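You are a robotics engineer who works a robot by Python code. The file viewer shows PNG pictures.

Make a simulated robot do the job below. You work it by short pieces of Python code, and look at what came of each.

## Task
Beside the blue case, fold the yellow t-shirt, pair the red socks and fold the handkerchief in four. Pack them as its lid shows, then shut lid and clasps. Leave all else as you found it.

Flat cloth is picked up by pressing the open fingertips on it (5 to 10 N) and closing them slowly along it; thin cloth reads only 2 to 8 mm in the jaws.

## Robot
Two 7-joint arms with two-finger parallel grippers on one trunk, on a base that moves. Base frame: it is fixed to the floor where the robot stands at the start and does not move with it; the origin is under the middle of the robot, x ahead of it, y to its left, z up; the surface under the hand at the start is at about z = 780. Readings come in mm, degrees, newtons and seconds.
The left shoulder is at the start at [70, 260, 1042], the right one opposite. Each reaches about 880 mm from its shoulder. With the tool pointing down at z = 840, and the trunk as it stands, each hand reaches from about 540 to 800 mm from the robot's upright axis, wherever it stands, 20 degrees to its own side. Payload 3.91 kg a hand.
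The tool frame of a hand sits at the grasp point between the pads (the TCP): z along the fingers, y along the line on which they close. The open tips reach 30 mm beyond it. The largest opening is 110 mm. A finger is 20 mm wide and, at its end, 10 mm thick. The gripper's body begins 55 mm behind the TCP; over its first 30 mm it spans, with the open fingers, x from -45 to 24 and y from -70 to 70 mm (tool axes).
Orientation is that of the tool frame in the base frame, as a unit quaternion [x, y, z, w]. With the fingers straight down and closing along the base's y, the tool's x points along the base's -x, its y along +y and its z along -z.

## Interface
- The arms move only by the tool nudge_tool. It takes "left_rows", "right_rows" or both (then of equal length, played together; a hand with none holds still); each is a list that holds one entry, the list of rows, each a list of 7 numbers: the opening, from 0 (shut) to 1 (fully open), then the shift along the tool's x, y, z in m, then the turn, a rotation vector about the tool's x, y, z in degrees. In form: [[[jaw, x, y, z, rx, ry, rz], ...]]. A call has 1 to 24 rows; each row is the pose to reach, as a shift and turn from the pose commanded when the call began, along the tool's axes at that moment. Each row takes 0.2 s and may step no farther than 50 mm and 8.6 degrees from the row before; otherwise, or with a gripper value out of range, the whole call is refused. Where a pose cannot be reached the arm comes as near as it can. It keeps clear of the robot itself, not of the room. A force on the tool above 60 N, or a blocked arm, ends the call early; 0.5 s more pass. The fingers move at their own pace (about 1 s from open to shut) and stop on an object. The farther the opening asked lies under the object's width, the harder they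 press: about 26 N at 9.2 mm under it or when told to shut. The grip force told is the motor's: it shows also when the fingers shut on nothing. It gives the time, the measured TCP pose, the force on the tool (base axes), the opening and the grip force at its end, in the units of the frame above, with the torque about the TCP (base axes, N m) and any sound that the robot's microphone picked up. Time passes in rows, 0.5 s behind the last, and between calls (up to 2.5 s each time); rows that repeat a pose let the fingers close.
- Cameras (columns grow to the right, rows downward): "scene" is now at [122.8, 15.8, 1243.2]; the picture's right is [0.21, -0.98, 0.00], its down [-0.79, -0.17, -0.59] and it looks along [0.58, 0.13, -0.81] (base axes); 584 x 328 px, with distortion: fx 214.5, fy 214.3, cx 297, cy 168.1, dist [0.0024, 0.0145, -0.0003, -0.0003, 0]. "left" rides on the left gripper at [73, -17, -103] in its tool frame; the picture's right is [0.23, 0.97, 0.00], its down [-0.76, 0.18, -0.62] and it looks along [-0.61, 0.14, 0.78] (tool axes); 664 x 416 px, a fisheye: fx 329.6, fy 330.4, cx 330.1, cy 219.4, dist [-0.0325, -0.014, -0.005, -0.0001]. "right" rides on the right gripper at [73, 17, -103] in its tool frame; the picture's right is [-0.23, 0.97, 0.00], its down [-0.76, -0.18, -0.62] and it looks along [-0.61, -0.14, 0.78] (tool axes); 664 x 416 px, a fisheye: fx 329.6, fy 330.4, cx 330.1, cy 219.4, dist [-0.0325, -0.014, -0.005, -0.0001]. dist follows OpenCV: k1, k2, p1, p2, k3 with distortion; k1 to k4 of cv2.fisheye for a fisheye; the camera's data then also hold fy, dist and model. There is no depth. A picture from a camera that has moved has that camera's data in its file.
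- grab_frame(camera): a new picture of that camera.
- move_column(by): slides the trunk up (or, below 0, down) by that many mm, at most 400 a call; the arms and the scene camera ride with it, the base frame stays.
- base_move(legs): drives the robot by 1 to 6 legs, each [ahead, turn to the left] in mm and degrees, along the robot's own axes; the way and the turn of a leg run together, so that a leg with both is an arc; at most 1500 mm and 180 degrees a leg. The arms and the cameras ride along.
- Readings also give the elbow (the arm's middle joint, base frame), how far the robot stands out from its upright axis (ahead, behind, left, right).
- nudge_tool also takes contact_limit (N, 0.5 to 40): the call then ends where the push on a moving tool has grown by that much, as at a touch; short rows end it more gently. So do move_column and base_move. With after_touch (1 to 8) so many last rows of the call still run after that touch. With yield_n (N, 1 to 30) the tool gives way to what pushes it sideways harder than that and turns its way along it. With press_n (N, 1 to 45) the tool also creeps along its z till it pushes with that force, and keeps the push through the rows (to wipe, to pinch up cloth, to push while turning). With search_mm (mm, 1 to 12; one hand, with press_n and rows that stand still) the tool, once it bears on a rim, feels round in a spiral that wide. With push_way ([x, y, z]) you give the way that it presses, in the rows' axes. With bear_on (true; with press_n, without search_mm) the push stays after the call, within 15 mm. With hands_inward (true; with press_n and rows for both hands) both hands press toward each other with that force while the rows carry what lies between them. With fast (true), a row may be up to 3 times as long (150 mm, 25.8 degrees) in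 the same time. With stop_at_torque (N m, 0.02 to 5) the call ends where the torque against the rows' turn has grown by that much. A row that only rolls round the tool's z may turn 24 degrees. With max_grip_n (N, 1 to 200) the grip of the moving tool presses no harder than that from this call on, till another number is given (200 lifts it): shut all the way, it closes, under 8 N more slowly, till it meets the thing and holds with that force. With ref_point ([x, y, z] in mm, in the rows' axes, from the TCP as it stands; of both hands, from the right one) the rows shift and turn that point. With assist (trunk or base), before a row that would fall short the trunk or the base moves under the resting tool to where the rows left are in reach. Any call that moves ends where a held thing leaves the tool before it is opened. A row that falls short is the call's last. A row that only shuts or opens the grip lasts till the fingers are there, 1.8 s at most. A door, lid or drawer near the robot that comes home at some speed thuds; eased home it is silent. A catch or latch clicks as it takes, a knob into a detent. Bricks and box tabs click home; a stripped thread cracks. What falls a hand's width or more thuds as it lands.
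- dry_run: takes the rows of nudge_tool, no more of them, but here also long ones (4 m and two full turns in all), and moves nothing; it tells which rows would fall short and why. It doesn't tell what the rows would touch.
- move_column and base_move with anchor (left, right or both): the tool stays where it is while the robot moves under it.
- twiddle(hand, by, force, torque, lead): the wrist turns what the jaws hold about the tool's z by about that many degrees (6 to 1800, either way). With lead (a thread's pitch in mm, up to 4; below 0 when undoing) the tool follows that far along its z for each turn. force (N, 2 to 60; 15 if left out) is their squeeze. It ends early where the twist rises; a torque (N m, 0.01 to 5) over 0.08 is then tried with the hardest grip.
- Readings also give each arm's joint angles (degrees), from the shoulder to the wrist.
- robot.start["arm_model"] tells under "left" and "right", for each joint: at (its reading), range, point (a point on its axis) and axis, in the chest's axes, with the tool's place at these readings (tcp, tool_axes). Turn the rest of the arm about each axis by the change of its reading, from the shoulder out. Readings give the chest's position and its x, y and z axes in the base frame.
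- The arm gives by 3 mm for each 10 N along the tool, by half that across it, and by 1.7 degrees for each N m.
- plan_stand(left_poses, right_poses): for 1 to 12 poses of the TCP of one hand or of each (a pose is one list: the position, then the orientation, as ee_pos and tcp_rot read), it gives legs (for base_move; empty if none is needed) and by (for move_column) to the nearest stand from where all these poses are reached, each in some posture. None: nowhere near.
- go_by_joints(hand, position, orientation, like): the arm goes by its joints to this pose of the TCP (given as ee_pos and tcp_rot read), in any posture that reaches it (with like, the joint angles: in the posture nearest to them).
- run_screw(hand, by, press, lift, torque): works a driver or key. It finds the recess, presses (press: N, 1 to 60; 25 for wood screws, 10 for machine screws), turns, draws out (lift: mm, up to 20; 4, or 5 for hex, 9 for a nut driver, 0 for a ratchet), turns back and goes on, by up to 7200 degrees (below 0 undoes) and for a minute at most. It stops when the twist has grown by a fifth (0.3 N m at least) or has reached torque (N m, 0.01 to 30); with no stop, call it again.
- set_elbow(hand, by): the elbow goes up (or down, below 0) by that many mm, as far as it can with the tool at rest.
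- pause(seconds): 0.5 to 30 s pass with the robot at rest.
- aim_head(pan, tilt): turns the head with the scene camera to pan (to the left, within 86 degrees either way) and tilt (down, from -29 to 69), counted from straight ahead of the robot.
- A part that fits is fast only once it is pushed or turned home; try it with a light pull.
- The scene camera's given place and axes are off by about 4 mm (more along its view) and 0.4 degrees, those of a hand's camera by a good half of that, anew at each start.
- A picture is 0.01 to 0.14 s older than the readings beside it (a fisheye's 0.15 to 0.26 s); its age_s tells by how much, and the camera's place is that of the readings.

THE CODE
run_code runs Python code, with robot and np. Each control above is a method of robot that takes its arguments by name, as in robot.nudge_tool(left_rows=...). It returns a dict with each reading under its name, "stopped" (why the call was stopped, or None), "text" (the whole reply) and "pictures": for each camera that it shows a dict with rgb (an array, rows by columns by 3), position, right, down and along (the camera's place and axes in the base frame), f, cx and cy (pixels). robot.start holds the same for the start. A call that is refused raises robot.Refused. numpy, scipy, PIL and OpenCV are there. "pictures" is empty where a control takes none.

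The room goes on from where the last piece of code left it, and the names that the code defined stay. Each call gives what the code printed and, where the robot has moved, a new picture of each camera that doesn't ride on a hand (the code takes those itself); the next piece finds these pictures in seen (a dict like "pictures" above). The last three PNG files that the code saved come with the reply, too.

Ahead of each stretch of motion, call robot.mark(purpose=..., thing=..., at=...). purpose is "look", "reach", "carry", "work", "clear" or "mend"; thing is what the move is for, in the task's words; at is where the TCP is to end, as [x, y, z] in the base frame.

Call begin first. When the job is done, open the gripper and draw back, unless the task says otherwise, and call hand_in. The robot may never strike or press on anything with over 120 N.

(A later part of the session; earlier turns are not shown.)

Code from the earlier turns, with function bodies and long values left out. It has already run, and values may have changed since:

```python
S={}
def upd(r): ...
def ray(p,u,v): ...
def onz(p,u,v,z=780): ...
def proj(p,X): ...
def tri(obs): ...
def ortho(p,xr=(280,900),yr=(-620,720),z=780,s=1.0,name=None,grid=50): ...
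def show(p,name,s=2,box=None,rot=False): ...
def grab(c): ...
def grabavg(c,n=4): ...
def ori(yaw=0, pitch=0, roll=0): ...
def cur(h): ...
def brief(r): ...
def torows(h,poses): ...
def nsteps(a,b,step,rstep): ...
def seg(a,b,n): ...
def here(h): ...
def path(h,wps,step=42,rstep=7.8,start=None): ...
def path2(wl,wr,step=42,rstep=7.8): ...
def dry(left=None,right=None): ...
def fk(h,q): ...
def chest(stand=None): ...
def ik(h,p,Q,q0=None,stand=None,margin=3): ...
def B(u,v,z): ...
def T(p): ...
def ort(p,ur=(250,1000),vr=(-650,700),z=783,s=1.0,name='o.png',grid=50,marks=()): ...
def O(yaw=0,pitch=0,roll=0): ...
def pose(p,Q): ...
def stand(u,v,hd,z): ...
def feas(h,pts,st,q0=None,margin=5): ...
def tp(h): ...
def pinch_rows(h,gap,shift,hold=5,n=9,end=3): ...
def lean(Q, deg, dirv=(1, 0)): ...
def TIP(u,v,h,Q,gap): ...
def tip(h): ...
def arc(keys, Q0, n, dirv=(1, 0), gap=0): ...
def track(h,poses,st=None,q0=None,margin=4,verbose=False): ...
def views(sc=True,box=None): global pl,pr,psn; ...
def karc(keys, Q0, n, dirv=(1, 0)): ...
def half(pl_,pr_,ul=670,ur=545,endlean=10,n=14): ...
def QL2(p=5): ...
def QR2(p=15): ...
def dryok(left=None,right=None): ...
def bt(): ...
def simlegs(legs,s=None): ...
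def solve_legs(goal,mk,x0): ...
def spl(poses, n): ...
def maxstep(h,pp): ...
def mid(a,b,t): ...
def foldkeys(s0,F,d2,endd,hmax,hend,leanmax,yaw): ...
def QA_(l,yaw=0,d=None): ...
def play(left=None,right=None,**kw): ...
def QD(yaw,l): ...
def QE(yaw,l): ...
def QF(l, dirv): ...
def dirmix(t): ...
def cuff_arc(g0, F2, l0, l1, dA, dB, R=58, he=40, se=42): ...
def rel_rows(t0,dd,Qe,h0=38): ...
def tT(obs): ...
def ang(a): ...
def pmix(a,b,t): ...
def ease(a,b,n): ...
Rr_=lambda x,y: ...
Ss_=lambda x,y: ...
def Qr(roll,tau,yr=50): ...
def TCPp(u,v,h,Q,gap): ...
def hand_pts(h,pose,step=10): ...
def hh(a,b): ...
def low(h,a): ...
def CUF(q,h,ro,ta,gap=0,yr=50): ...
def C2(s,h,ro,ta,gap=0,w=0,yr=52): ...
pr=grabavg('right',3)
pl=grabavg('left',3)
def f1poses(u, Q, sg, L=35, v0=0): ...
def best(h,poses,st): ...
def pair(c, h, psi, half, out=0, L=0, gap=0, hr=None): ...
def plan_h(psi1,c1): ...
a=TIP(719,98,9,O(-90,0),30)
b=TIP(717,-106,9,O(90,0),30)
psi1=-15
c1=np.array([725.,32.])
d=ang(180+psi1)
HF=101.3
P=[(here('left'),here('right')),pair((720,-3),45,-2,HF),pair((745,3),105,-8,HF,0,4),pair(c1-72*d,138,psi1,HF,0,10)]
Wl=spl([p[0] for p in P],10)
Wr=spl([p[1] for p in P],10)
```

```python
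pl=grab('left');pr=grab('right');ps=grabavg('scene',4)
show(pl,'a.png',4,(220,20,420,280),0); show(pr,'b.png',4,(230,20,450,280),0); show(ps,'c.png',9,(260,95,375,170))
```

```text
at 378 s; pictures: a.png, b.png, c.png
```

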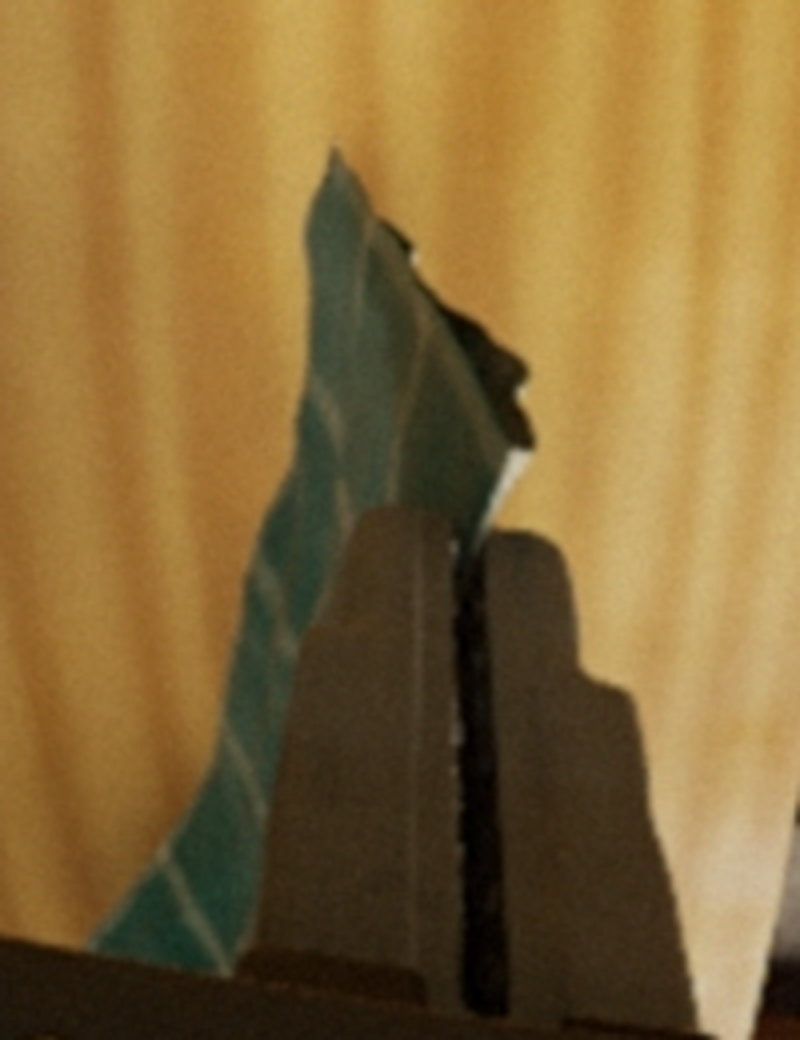

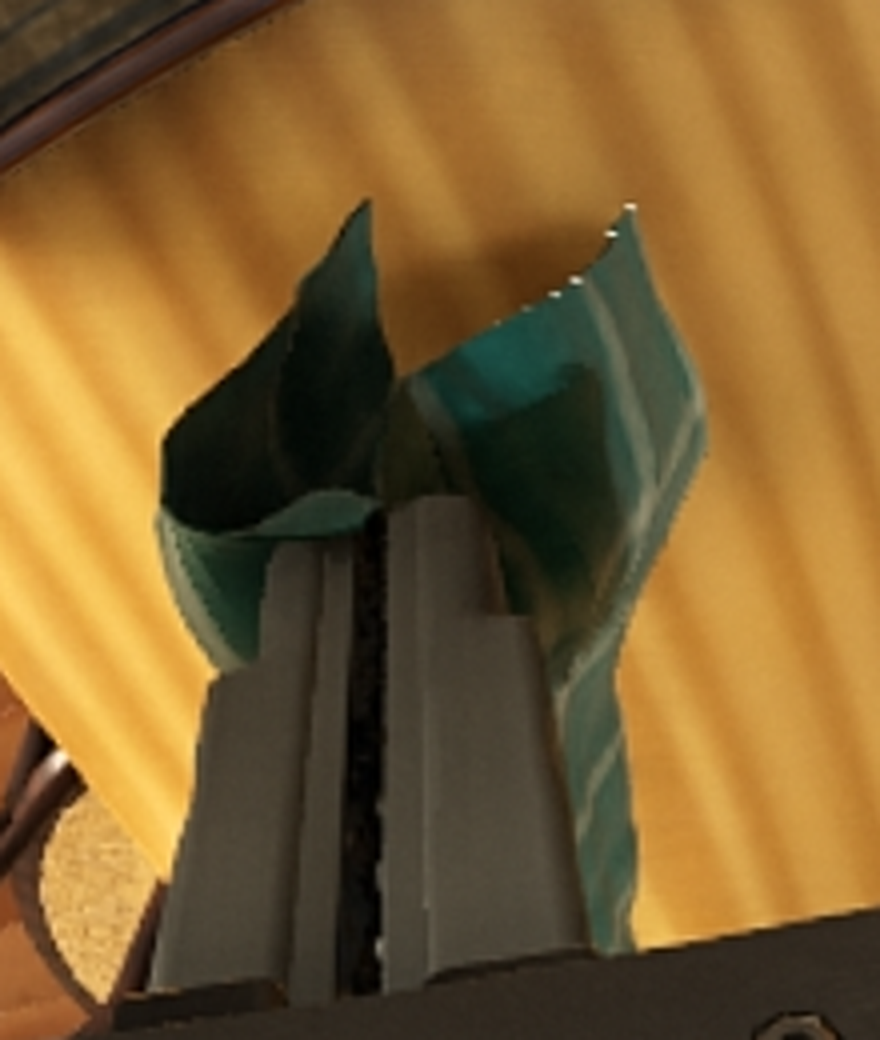

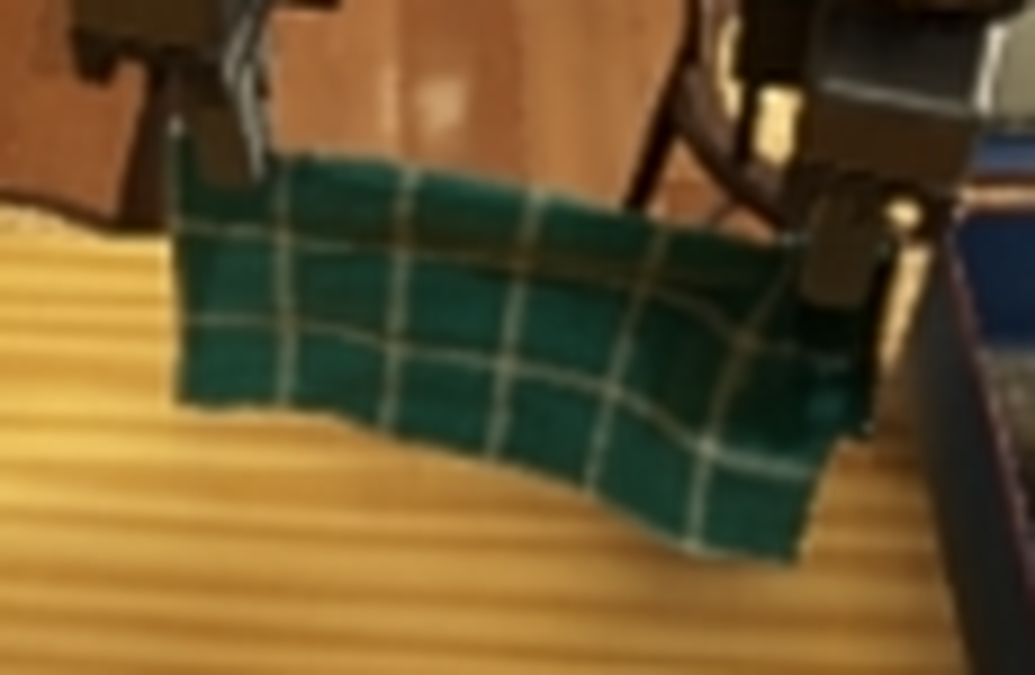

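```python
ks=[(-96,136,10),(-88,119,13),(-48,99,19),(-2,68,26),(34,36,32),(58,10,36)]
P=[(here('left'),here('right'))]+[pair(c1+s*d,h,psi1,HF,0,L) for s,h,L in ks]
Wl=spl([p[0] for p in P],12); Wr=spl([p[1] for p in P],12)
print(dryok(left=Wl,right=Wr),[round(low('right',w)) for w in Wr])
robot.mark(purpose='work',thing="handkerchief: lay it down folded in half",at=[float(x) for x in Wl[-1][0]])
r=play(left=Wl,right=Wr)
print(tip('left'),tip('right'))
views()
```

```text
(True, '') [134, 134, 128, 117, 107, 96, 81, 64, 47, 31, 17, 4]
t=381.7 stopped=None
 left p=[643.0, 265.8, 813.6] q=[0.702, 0.642, 0.21, 0.227] F=[-0.1, -1.5, -0.1] gap=1.9 grip=22.6 J=[99.6, 9.9, -125.8, 115.8, -50.8, -41.2, 82.5]
 right p=[623.7, 63.4, 815.0] q=[-0.643, 0.7, -0.227, 0.211] F=[-0.2, 1.0, 0.4] gap=1.8 grip=17.1 J=[104.6, -9.2, -134.3, 124.6, -74.5, -32.4, 151.9]
  >left joints allow a turn about the tool's z of: [260.0, -90.0]
  >right joints allow a turn about the tool's z of: [20.0, -320.0]
[696.4 145.6   8.3] [642.4 -50.3   9.8]
at 382 s; pictures: scene, left.png, right.png, scene.png
```

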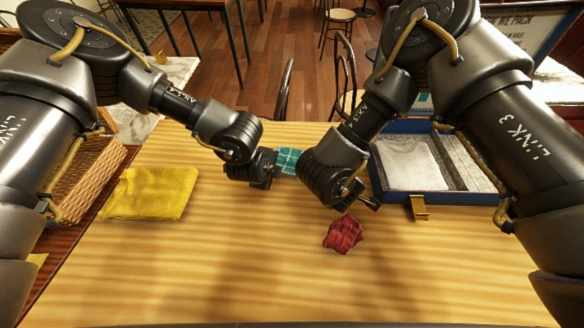

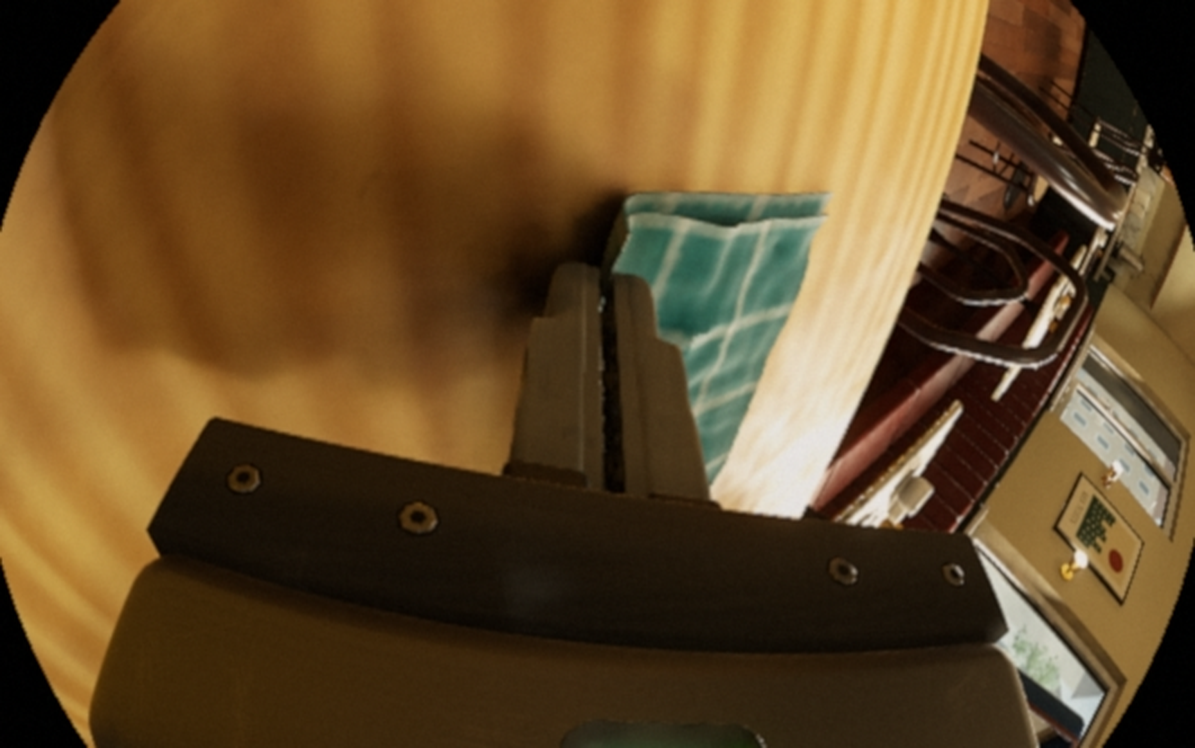

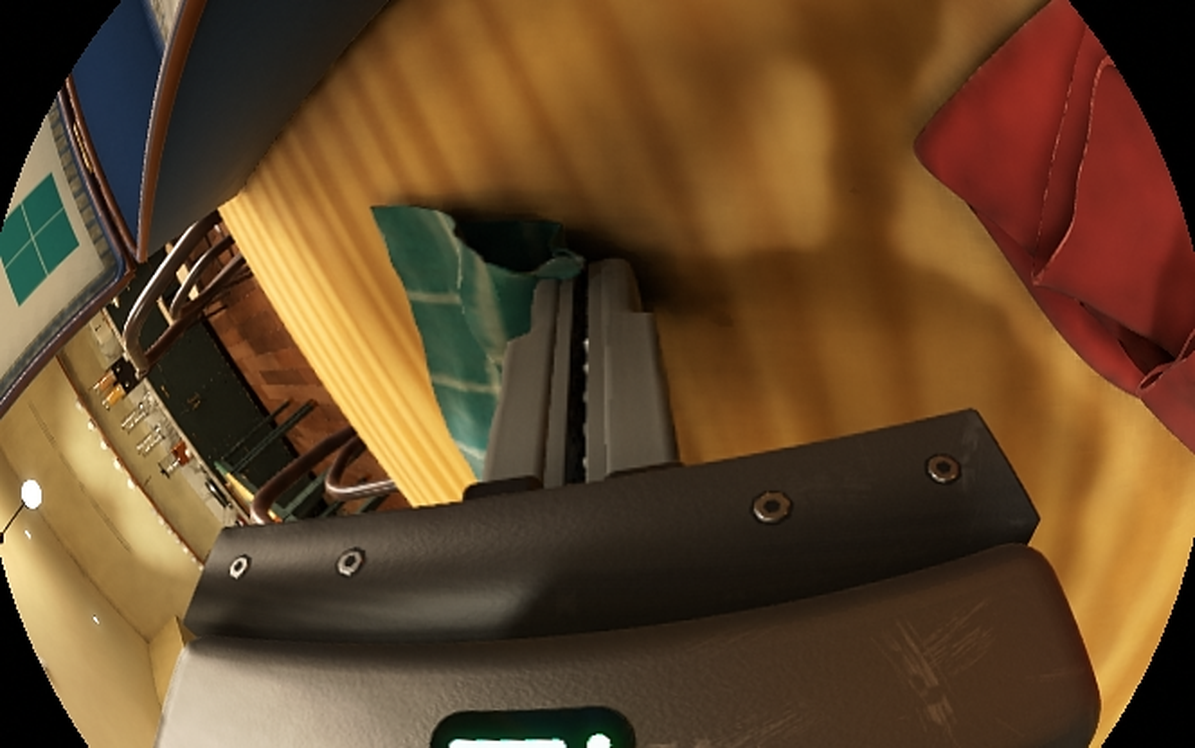

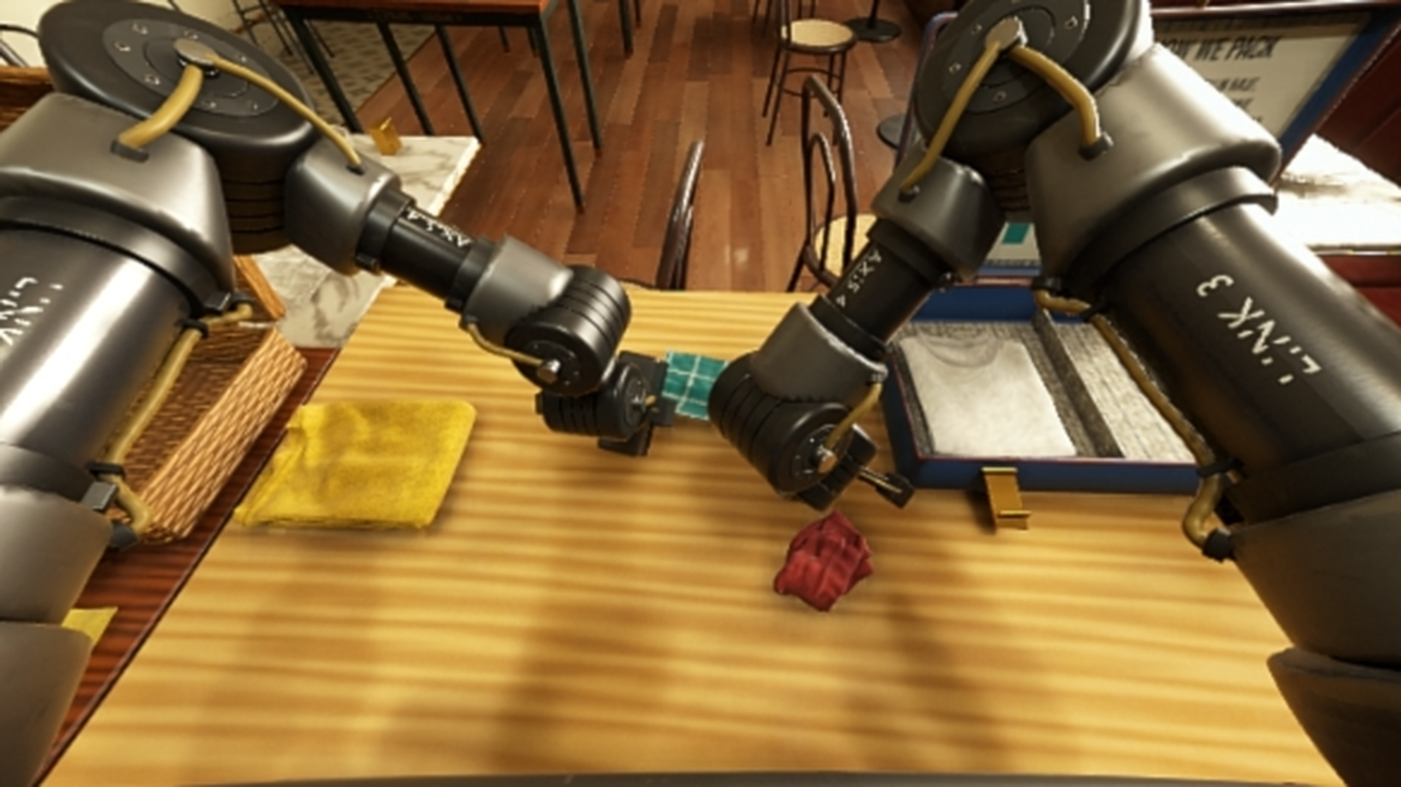

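```python
ks=[(60,12,36,8),(65,13,33,14),(74,12,28,18),(86,11,22,21),(97,12,16,21),(103,24,11,25)]
P=[pair(c1+s*d,h,psi1,HF,0,L,g_) for s,h,L,g_ in ks]
P2=[P[-1],pair(c1+85*d,70,psi1+8,HF-4,2,6,30),pair(c1+25*d,125,psi1+30,HF-12,5,0,32)]
Wl=[p[0] for p in P]+spl([p[0] for p in P2],6); Wr=[p[1] for p in P]+spl([p[1] for p in P2],6)
print(dryok(left=Wl,right=Wr),[round(low('right',w)) for w in Wr])
robot.mark(purpose='clear',thing="handkerchief: let go of the fold",at=[float(x) for x in Wl[-1][0]])
r=play(left=Wl,right=Wr)
pl=grab('left');pr=grab('right');ps=grabavg('scene',4)
ort(pl,(580,880),(-140,220),783,2.8,'a.png',grid=20)
ort(pr,(580,880),(-140,220),783,2.8,'b.png',grid=20)
ort(ps,(580,880),(-140,220),783,2.8,'c.png',grid=20)
```

```text
(True, '') [4, 4, 3, 3, 6, 20, 34, 50, 67, 85, 104, 124]
t=384.9 stopped=None
 left p=[643.5, 243.0, 936.1] q=[0.535, 0.843, -0.023, 0.039] F=[-0.2, -0.5, -0.1] gap=31.9 grip=0.1 J=[111.7, 8.8, -111.2, 97.0, -64.5, 17.9, 102.7]
 right p=[723.3, 75.8, 935.8] q=[0.842, -0.538, -0.037, -0.023] F=[-0.5, -0.1, 0.1] gap=31.6 grip=0.0 J=[115.9, 13.5, -124.2, 90.8, -57.0, 27.0, 64.9]
  >left joints allow a turn about the tool's z of: [290.0, -70.0]
  >right joints allow a turn about the tool's z of: [110.0, -240.0]
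at 385 s; pictures: scene, a.png, b.png, c.png
```

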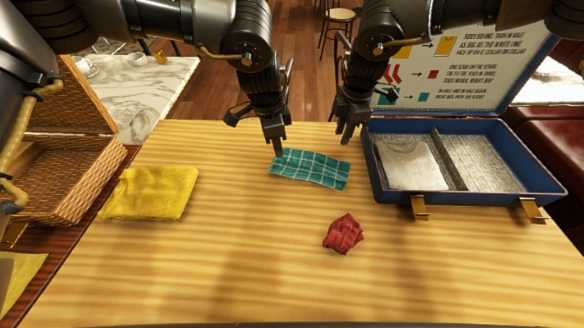

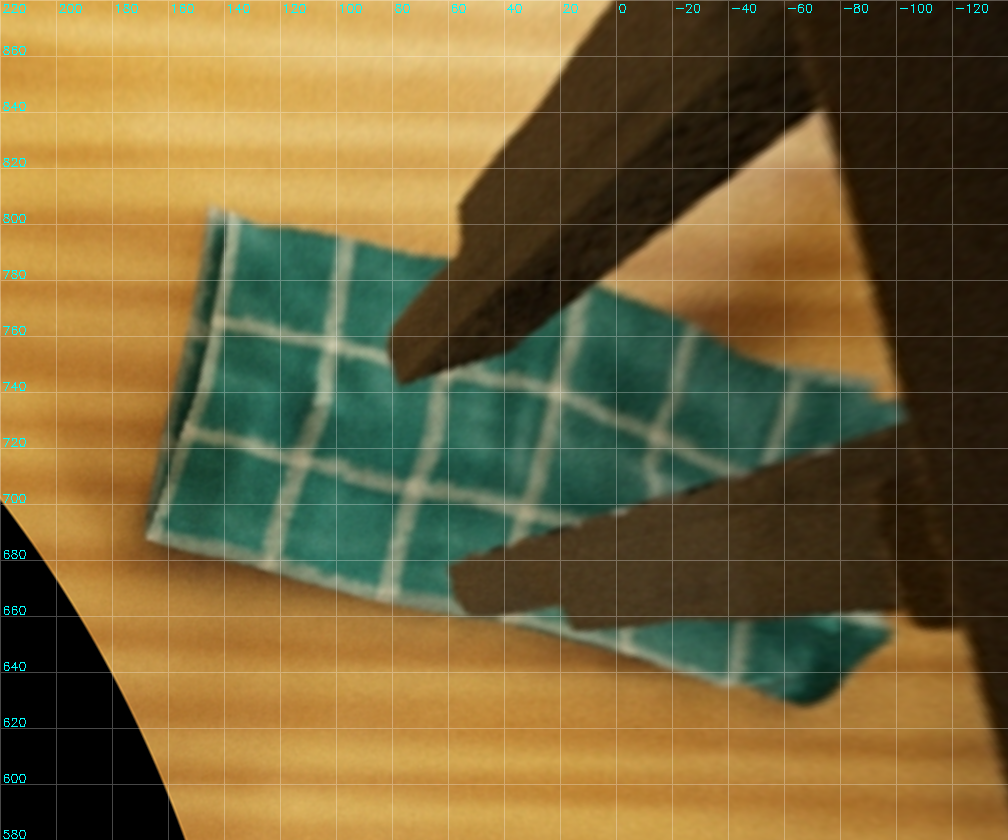

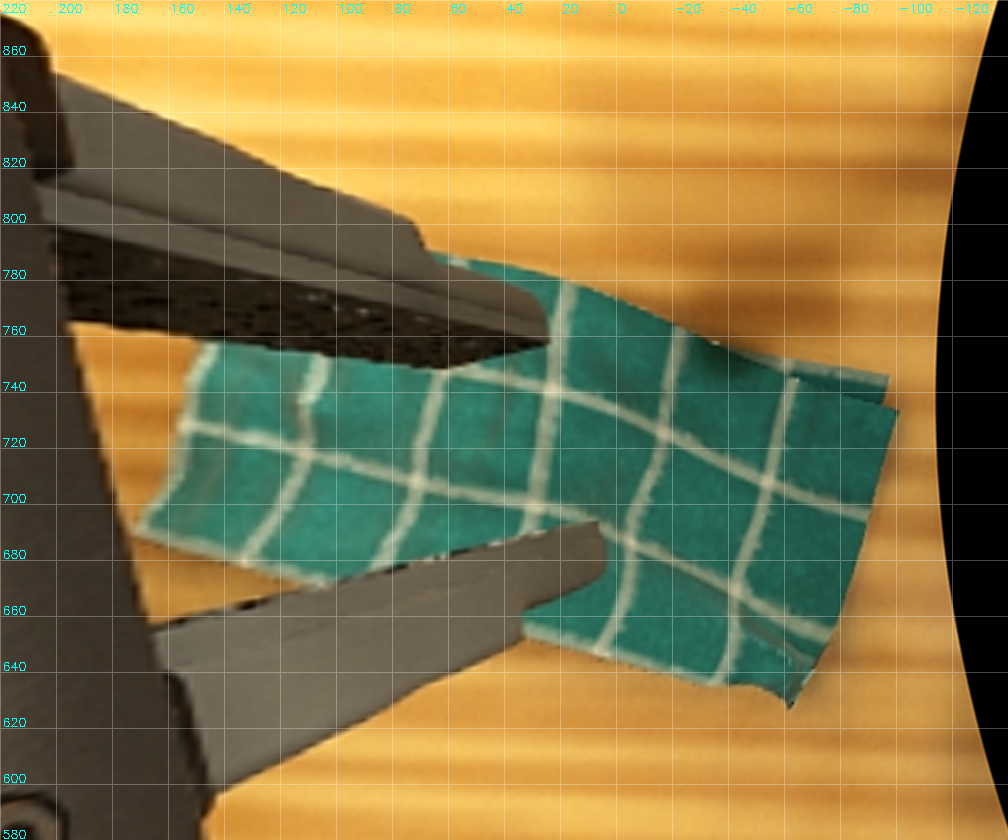

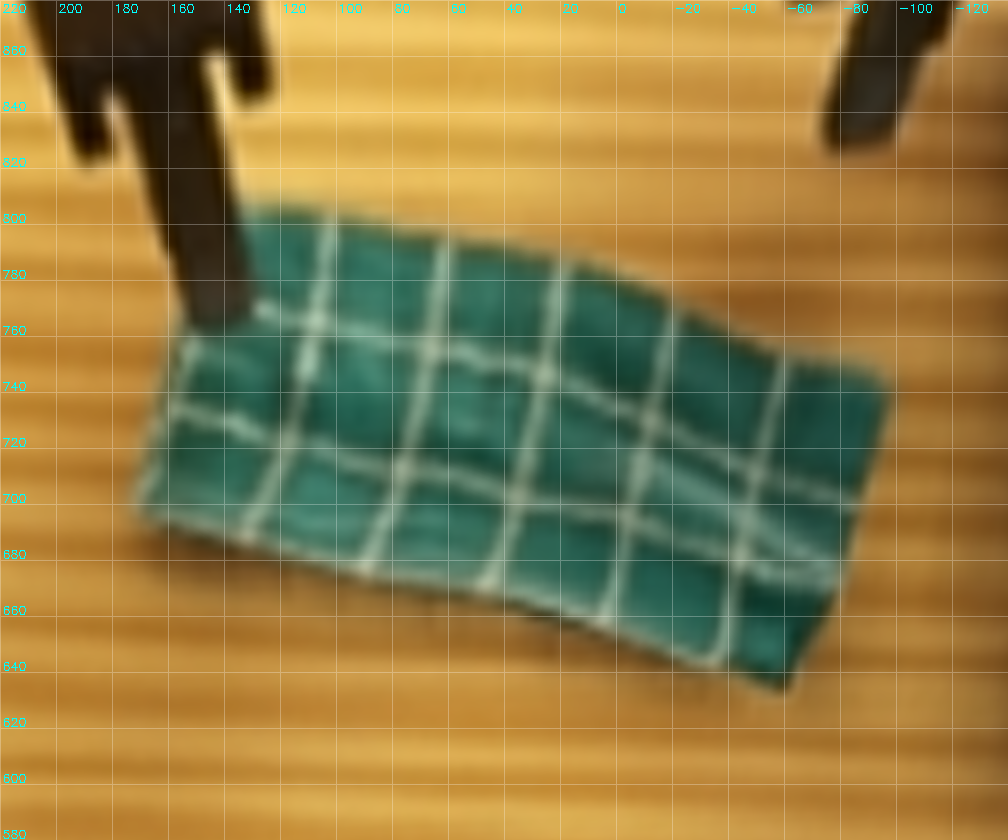

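```python
c2=np.array([719.,28.]); psi2=81; H2=41
P=[(here('left'),here('right')),pair(c2+[-8,4],105,45,72,9,0,30),pair(c2,62,73,50,12,0,30),pair(c2,10,psi2,H2+1.5,12,0,30)]
Wl=spl([p[0] for p in P],12); Wr=spl([p[1] for p in P],12)
print([round(hh(a,b)) for a,b in zip(Wl,Wr)]); ok=dryok(left=Wl,right=Wr); print(ok)
if ok[0]:
    robot.mark(purpose='reach',thing="handkerchief: second middle line",at=[float(x) for x in Wl[-1][0]])
    r=play(left=Wl,right=Wr)
    print(tip('left'),tip('right'))
    views()
```

```text
[98, 94, 89, 82, 71, 60, 52, 47, 44, 40, 36, 32]
(True, '')
t=388.6 stopped=None
 left p=[654.2, 151.7, 820.7] q=[-0.004, 0.995, 0.0, 0.105] F=[-0.2, -0.2, 0.0] gap=28.9 grip=0.0 J=[94.2, -5.8, -107.9, 87.5, -70.1, -6.9, 172.1]
 right p=[752.0, 153.0, 819.5] q=[0.994, 0.005, -0.107, 0.003] F=[-0.3, -0.3, 0.3] gap=31.6 grip=0.1 J=[97.1, -9.6, -136.5, 48.3, -59.4, 47.2, -15.3]
  >left joints allow a turn about the tool's z of: [230.0, 0.0]
  >right joints allow a turn about the tool's z of: [30.0, -170.0]
[676.8  34.7  10.4] [760.8  21.    9.2]
at 389 s; pictures: scene, left.png, right.png, scene.png
```

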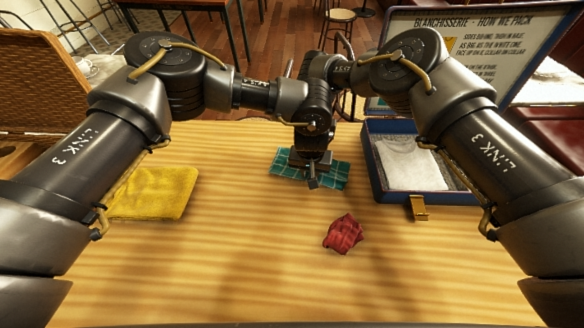

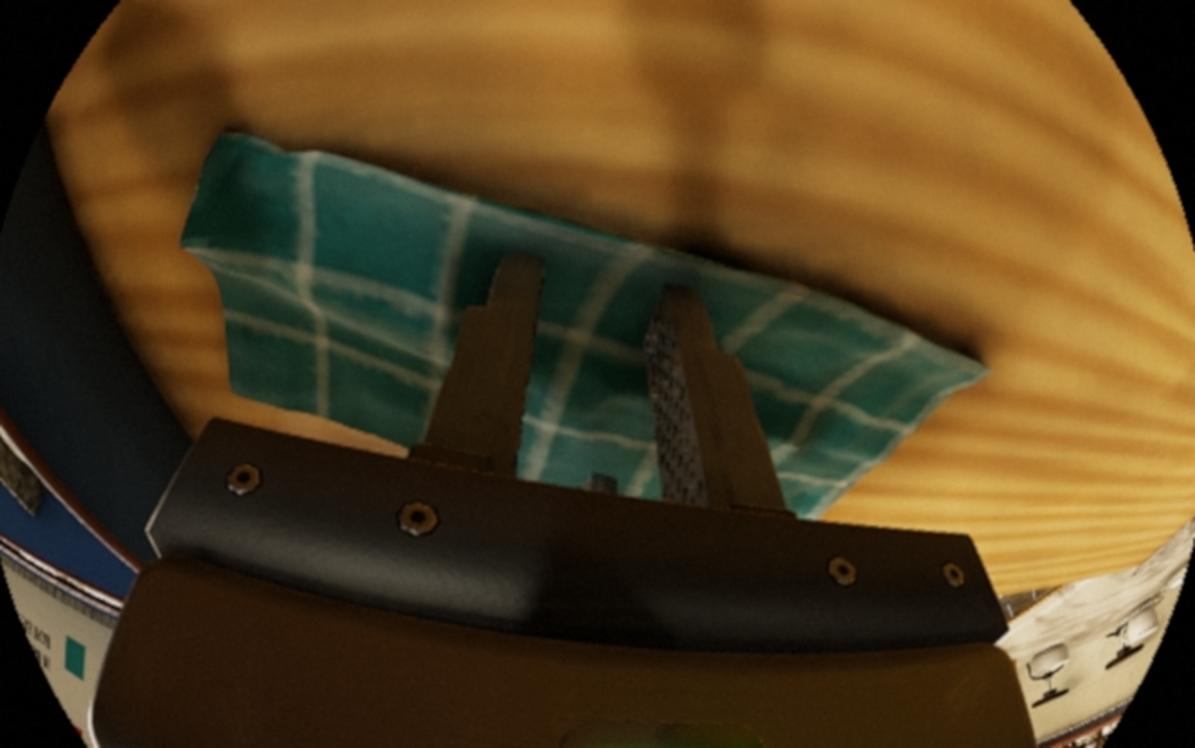

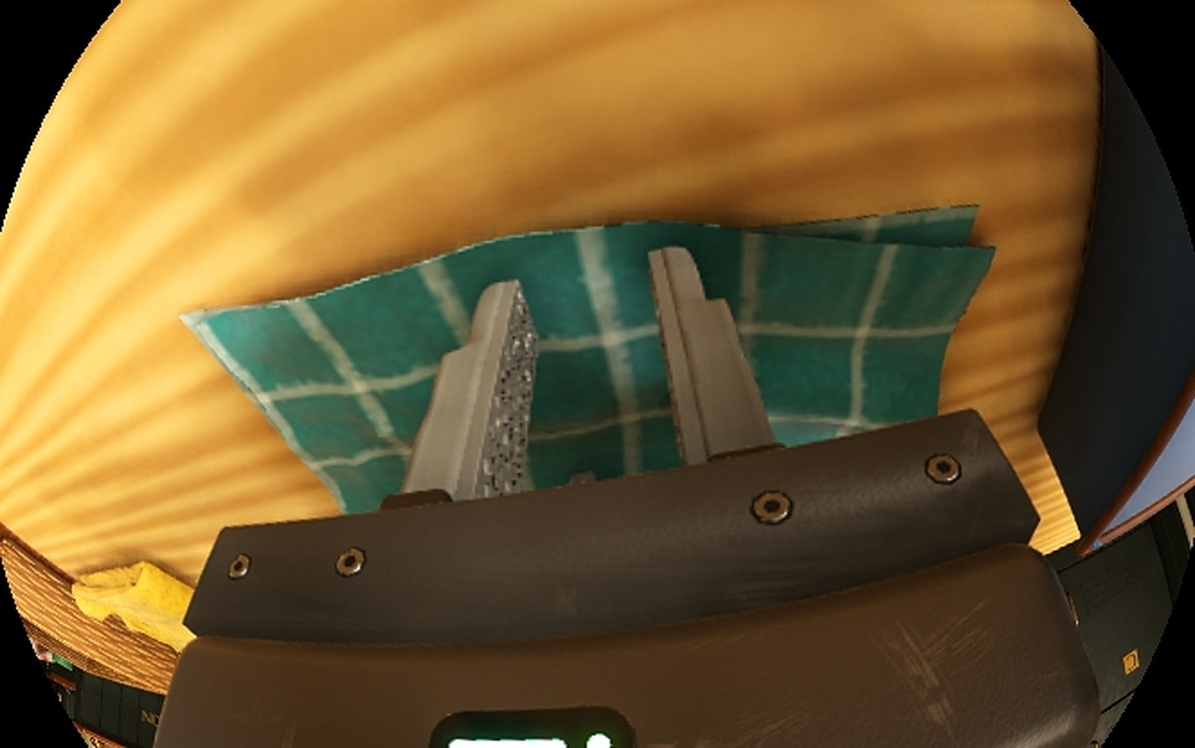

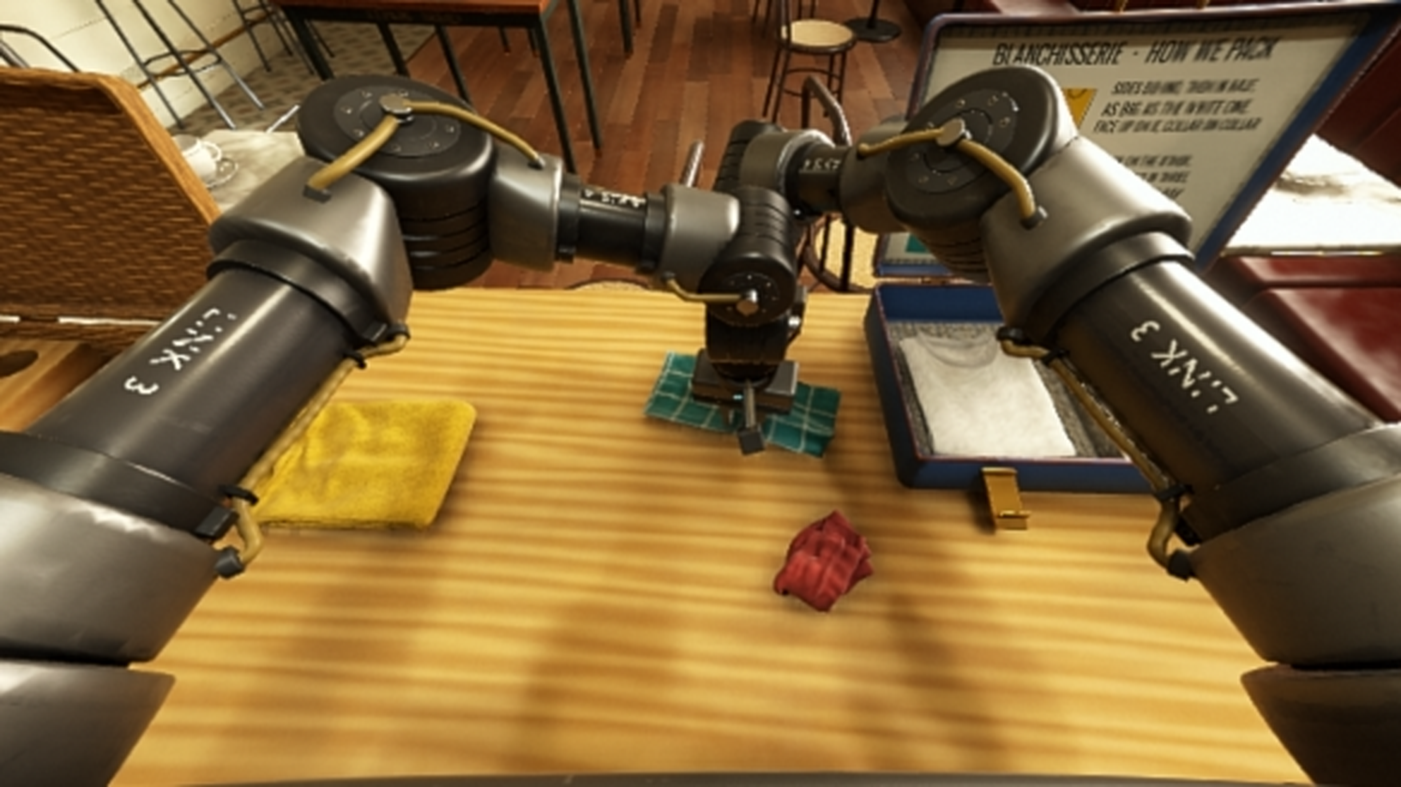

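```python
r=play(left=pinch_rows('left',30,(0,0),hold=6,n=7),right=pinch_rows('right',30,(0,0),hold=6,n=7),press_n=7)
tl,tr=tip('left'),tip('right'); print(tl,tr,np.linalg.norm(tl[:2]-tr[:2]))
if S['left_finger_gap']>2.6 and S['right_finger_gap']>2.6:
    H2=np.linalg.norm(tl[:2]-tr[:2])/2
    P=[(here('left'),here('right')),pair(c2,50,79,H2,12),pair(c2+[8,6],112,68,H2,12),pair(c2+[35,22],140,35,H2,12,3),pair((790,62),140,0,H2,12,10)]
    Wl=spl([p[0] for p in P],18); Wr=spl([p[1] for p in P],18)
    ok=dryok(left=Wl,right=Wr); print(ok)
    if ok[0]:
        robot.mark(purpose='work',thing="handkerchief: lift it by the second middle line",at=[float(x) for x in Wl[-1][0]])
        r=play(left=Wl,right=Wr)
views()
```

```text
t=393.4 stopped=None
 left p=[656.3, 150.2, 812.8] q=[-0.005, 0.995, 0.0, 0.105] F=[0.2, -1.5, 6.6] gap=0.0 grip=20.4 J=[93.1, -6.2, -108.3, 85.8, -69.7, -7.3, 171.0]
 right p=[749.6, 153.0, 813.1] q=[0.995, 0.006, -0.102, 0.001] F=[-0.2, -0.2, 7.6] gap=2.1 grip=15.1 J=[96.5, -9.1, -135.5, 49.1, -59.1, 45.2, -14.9]
  >left joints allow a turn about the tool's z of: [360.0, 0.0]
  >right joints allow a turn about the tool's z of: [20.0, -170.0]
[678.6  32.9   2.5] [758.8  21.5   2.7] 80.99611842779946
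at 393 s; pictures: scene, left.png, right.png, scene.png
```

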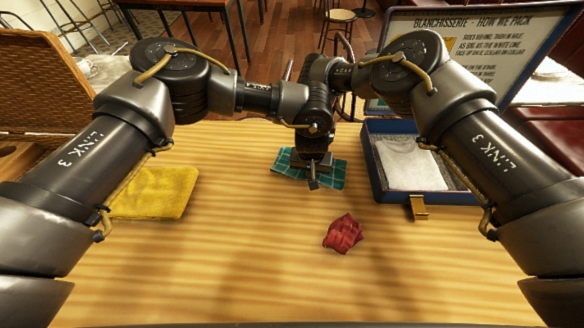

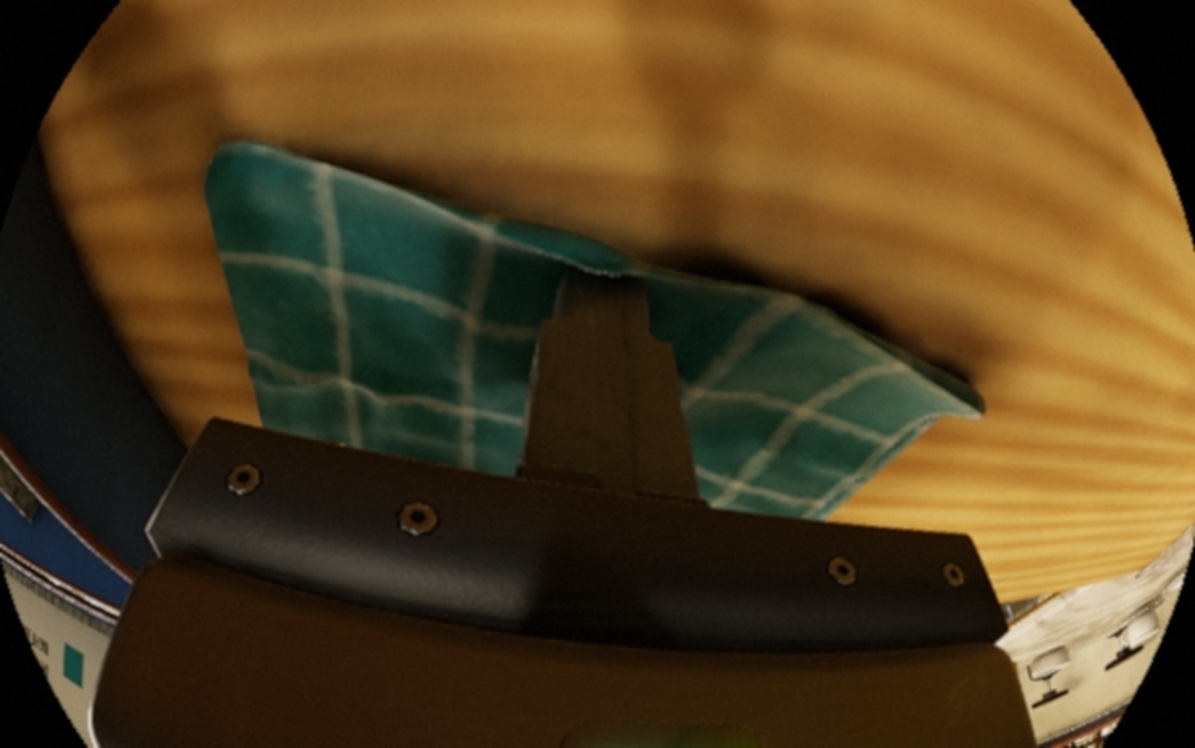

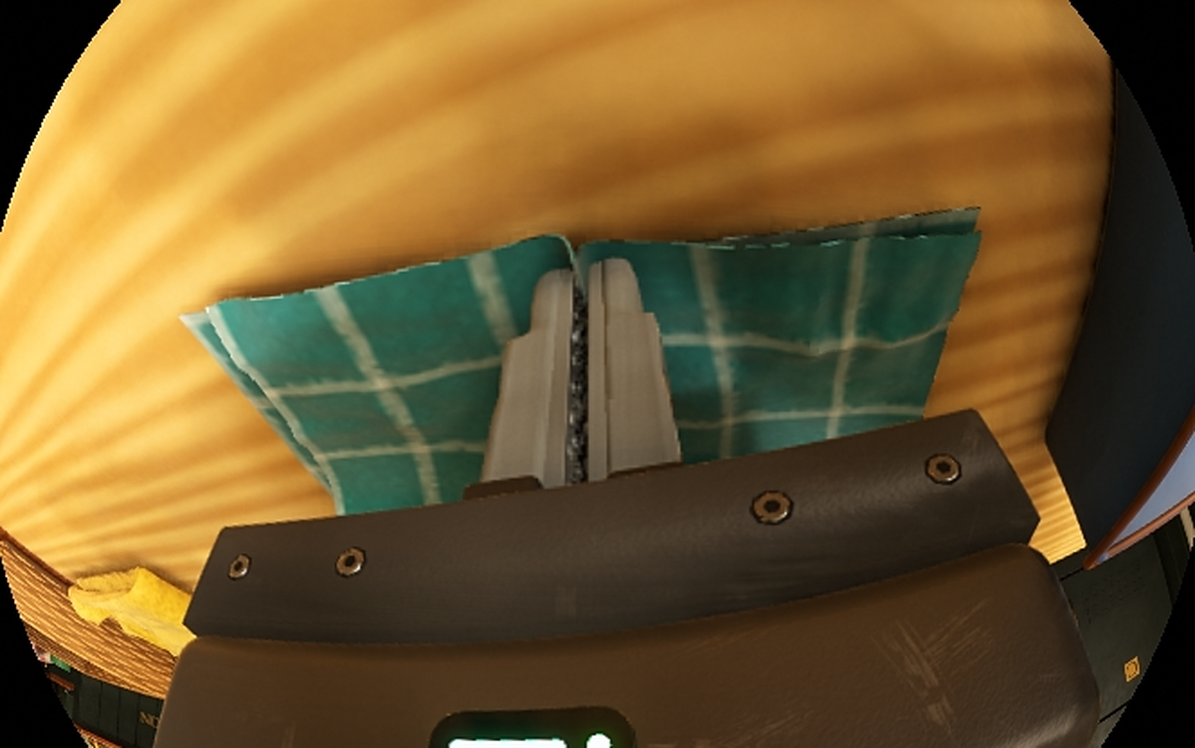

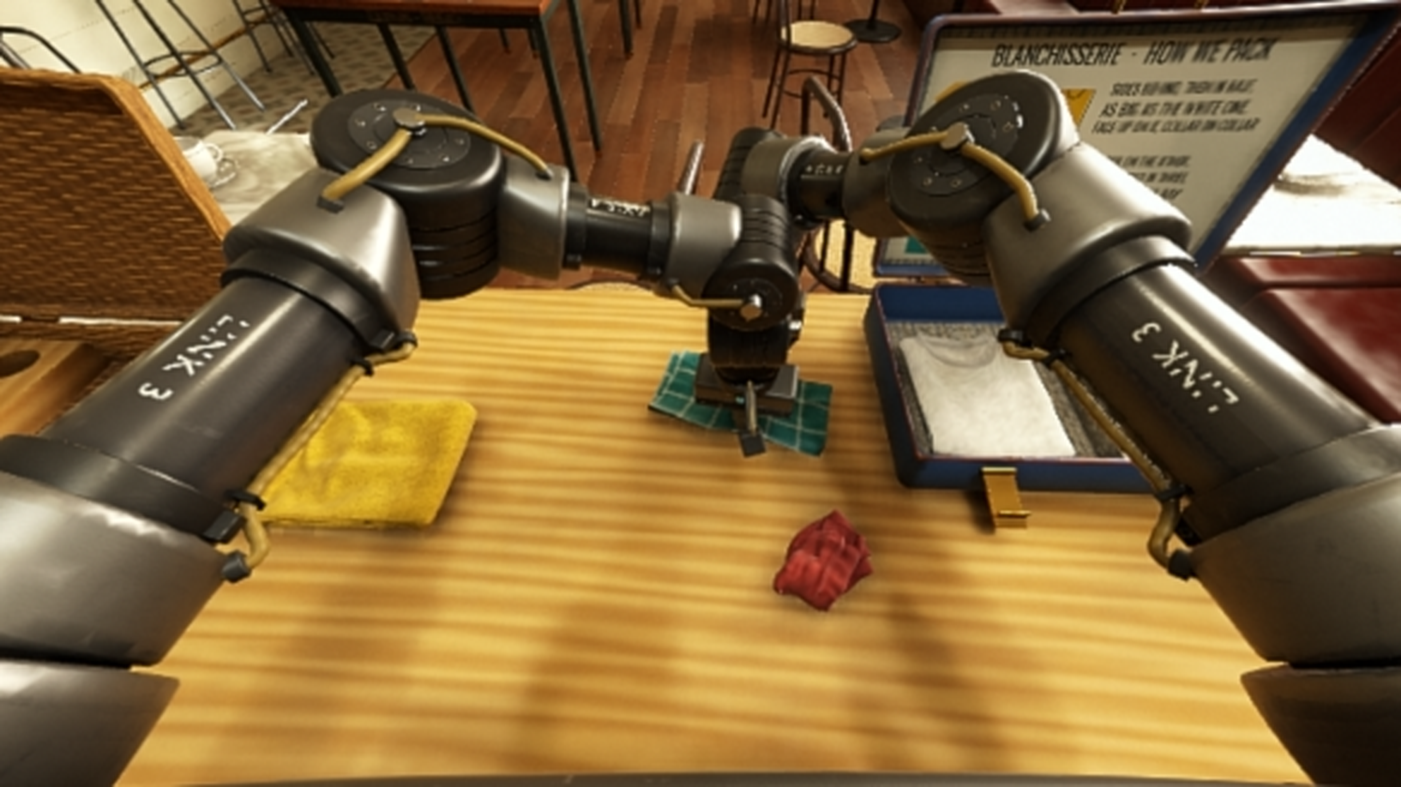

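```python
pl=grabavg('left',4);pr=grabavg('right',3)
def brighten(p,g=0.6):
    q=dict(p); q['rgb']=(255*(p['rgb']/255.)**g).astype(np.uint8); return q
show(brighten(pl),'a.png',4,(200,80,480,280),0); show(brighten(pr),'b.png',4,(190,80,470,280),0)
ort(brighten(pl),(600,820),(-120,200),783,3,'c.png',grid=20)
for half,out in ((48,5),(50,4),(46,6),(50,2)):
    a,b=pair(c2,3,80,half,out,0,44)
    print(half,out,round(hh(a,b)),dryok(left=[pmix(here('left'),a,0.5),a],right=[pmix(here('right'),b,0.5),b]))
```

```text
48 5 21 (False, 'left hand would fall short: row 2 (row 2: the arm would meet the other arm; short by 3.0 mm and 5.0 degrees; another posture of the arm reaches the last pose; with assist')
50 4 22 (False, 'left hand would fall short: row 1, 2 (row 1: the arm would meet the other arm; short by 2.0 mm and 4.0 degrees; another posture of the arm reaches the last pose; with ass')
46 6 20 (False, 'left hand would fall short: row 2 (row 2: the arm would meet the other arm; short by 2.0 mm and 4.0 degrees; another posture of the arm reaches the last pose; with assist')
50 2 16 (False, 'left hand would fall short: row 1, 2 (row 1: the arm would meet the other arm; short by 2.0 mm and 3.0 degrees; another posture of the arm reaches the last pose; with ass')
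at 393 s; pictures: scene, a.png, b.png, c.png
```

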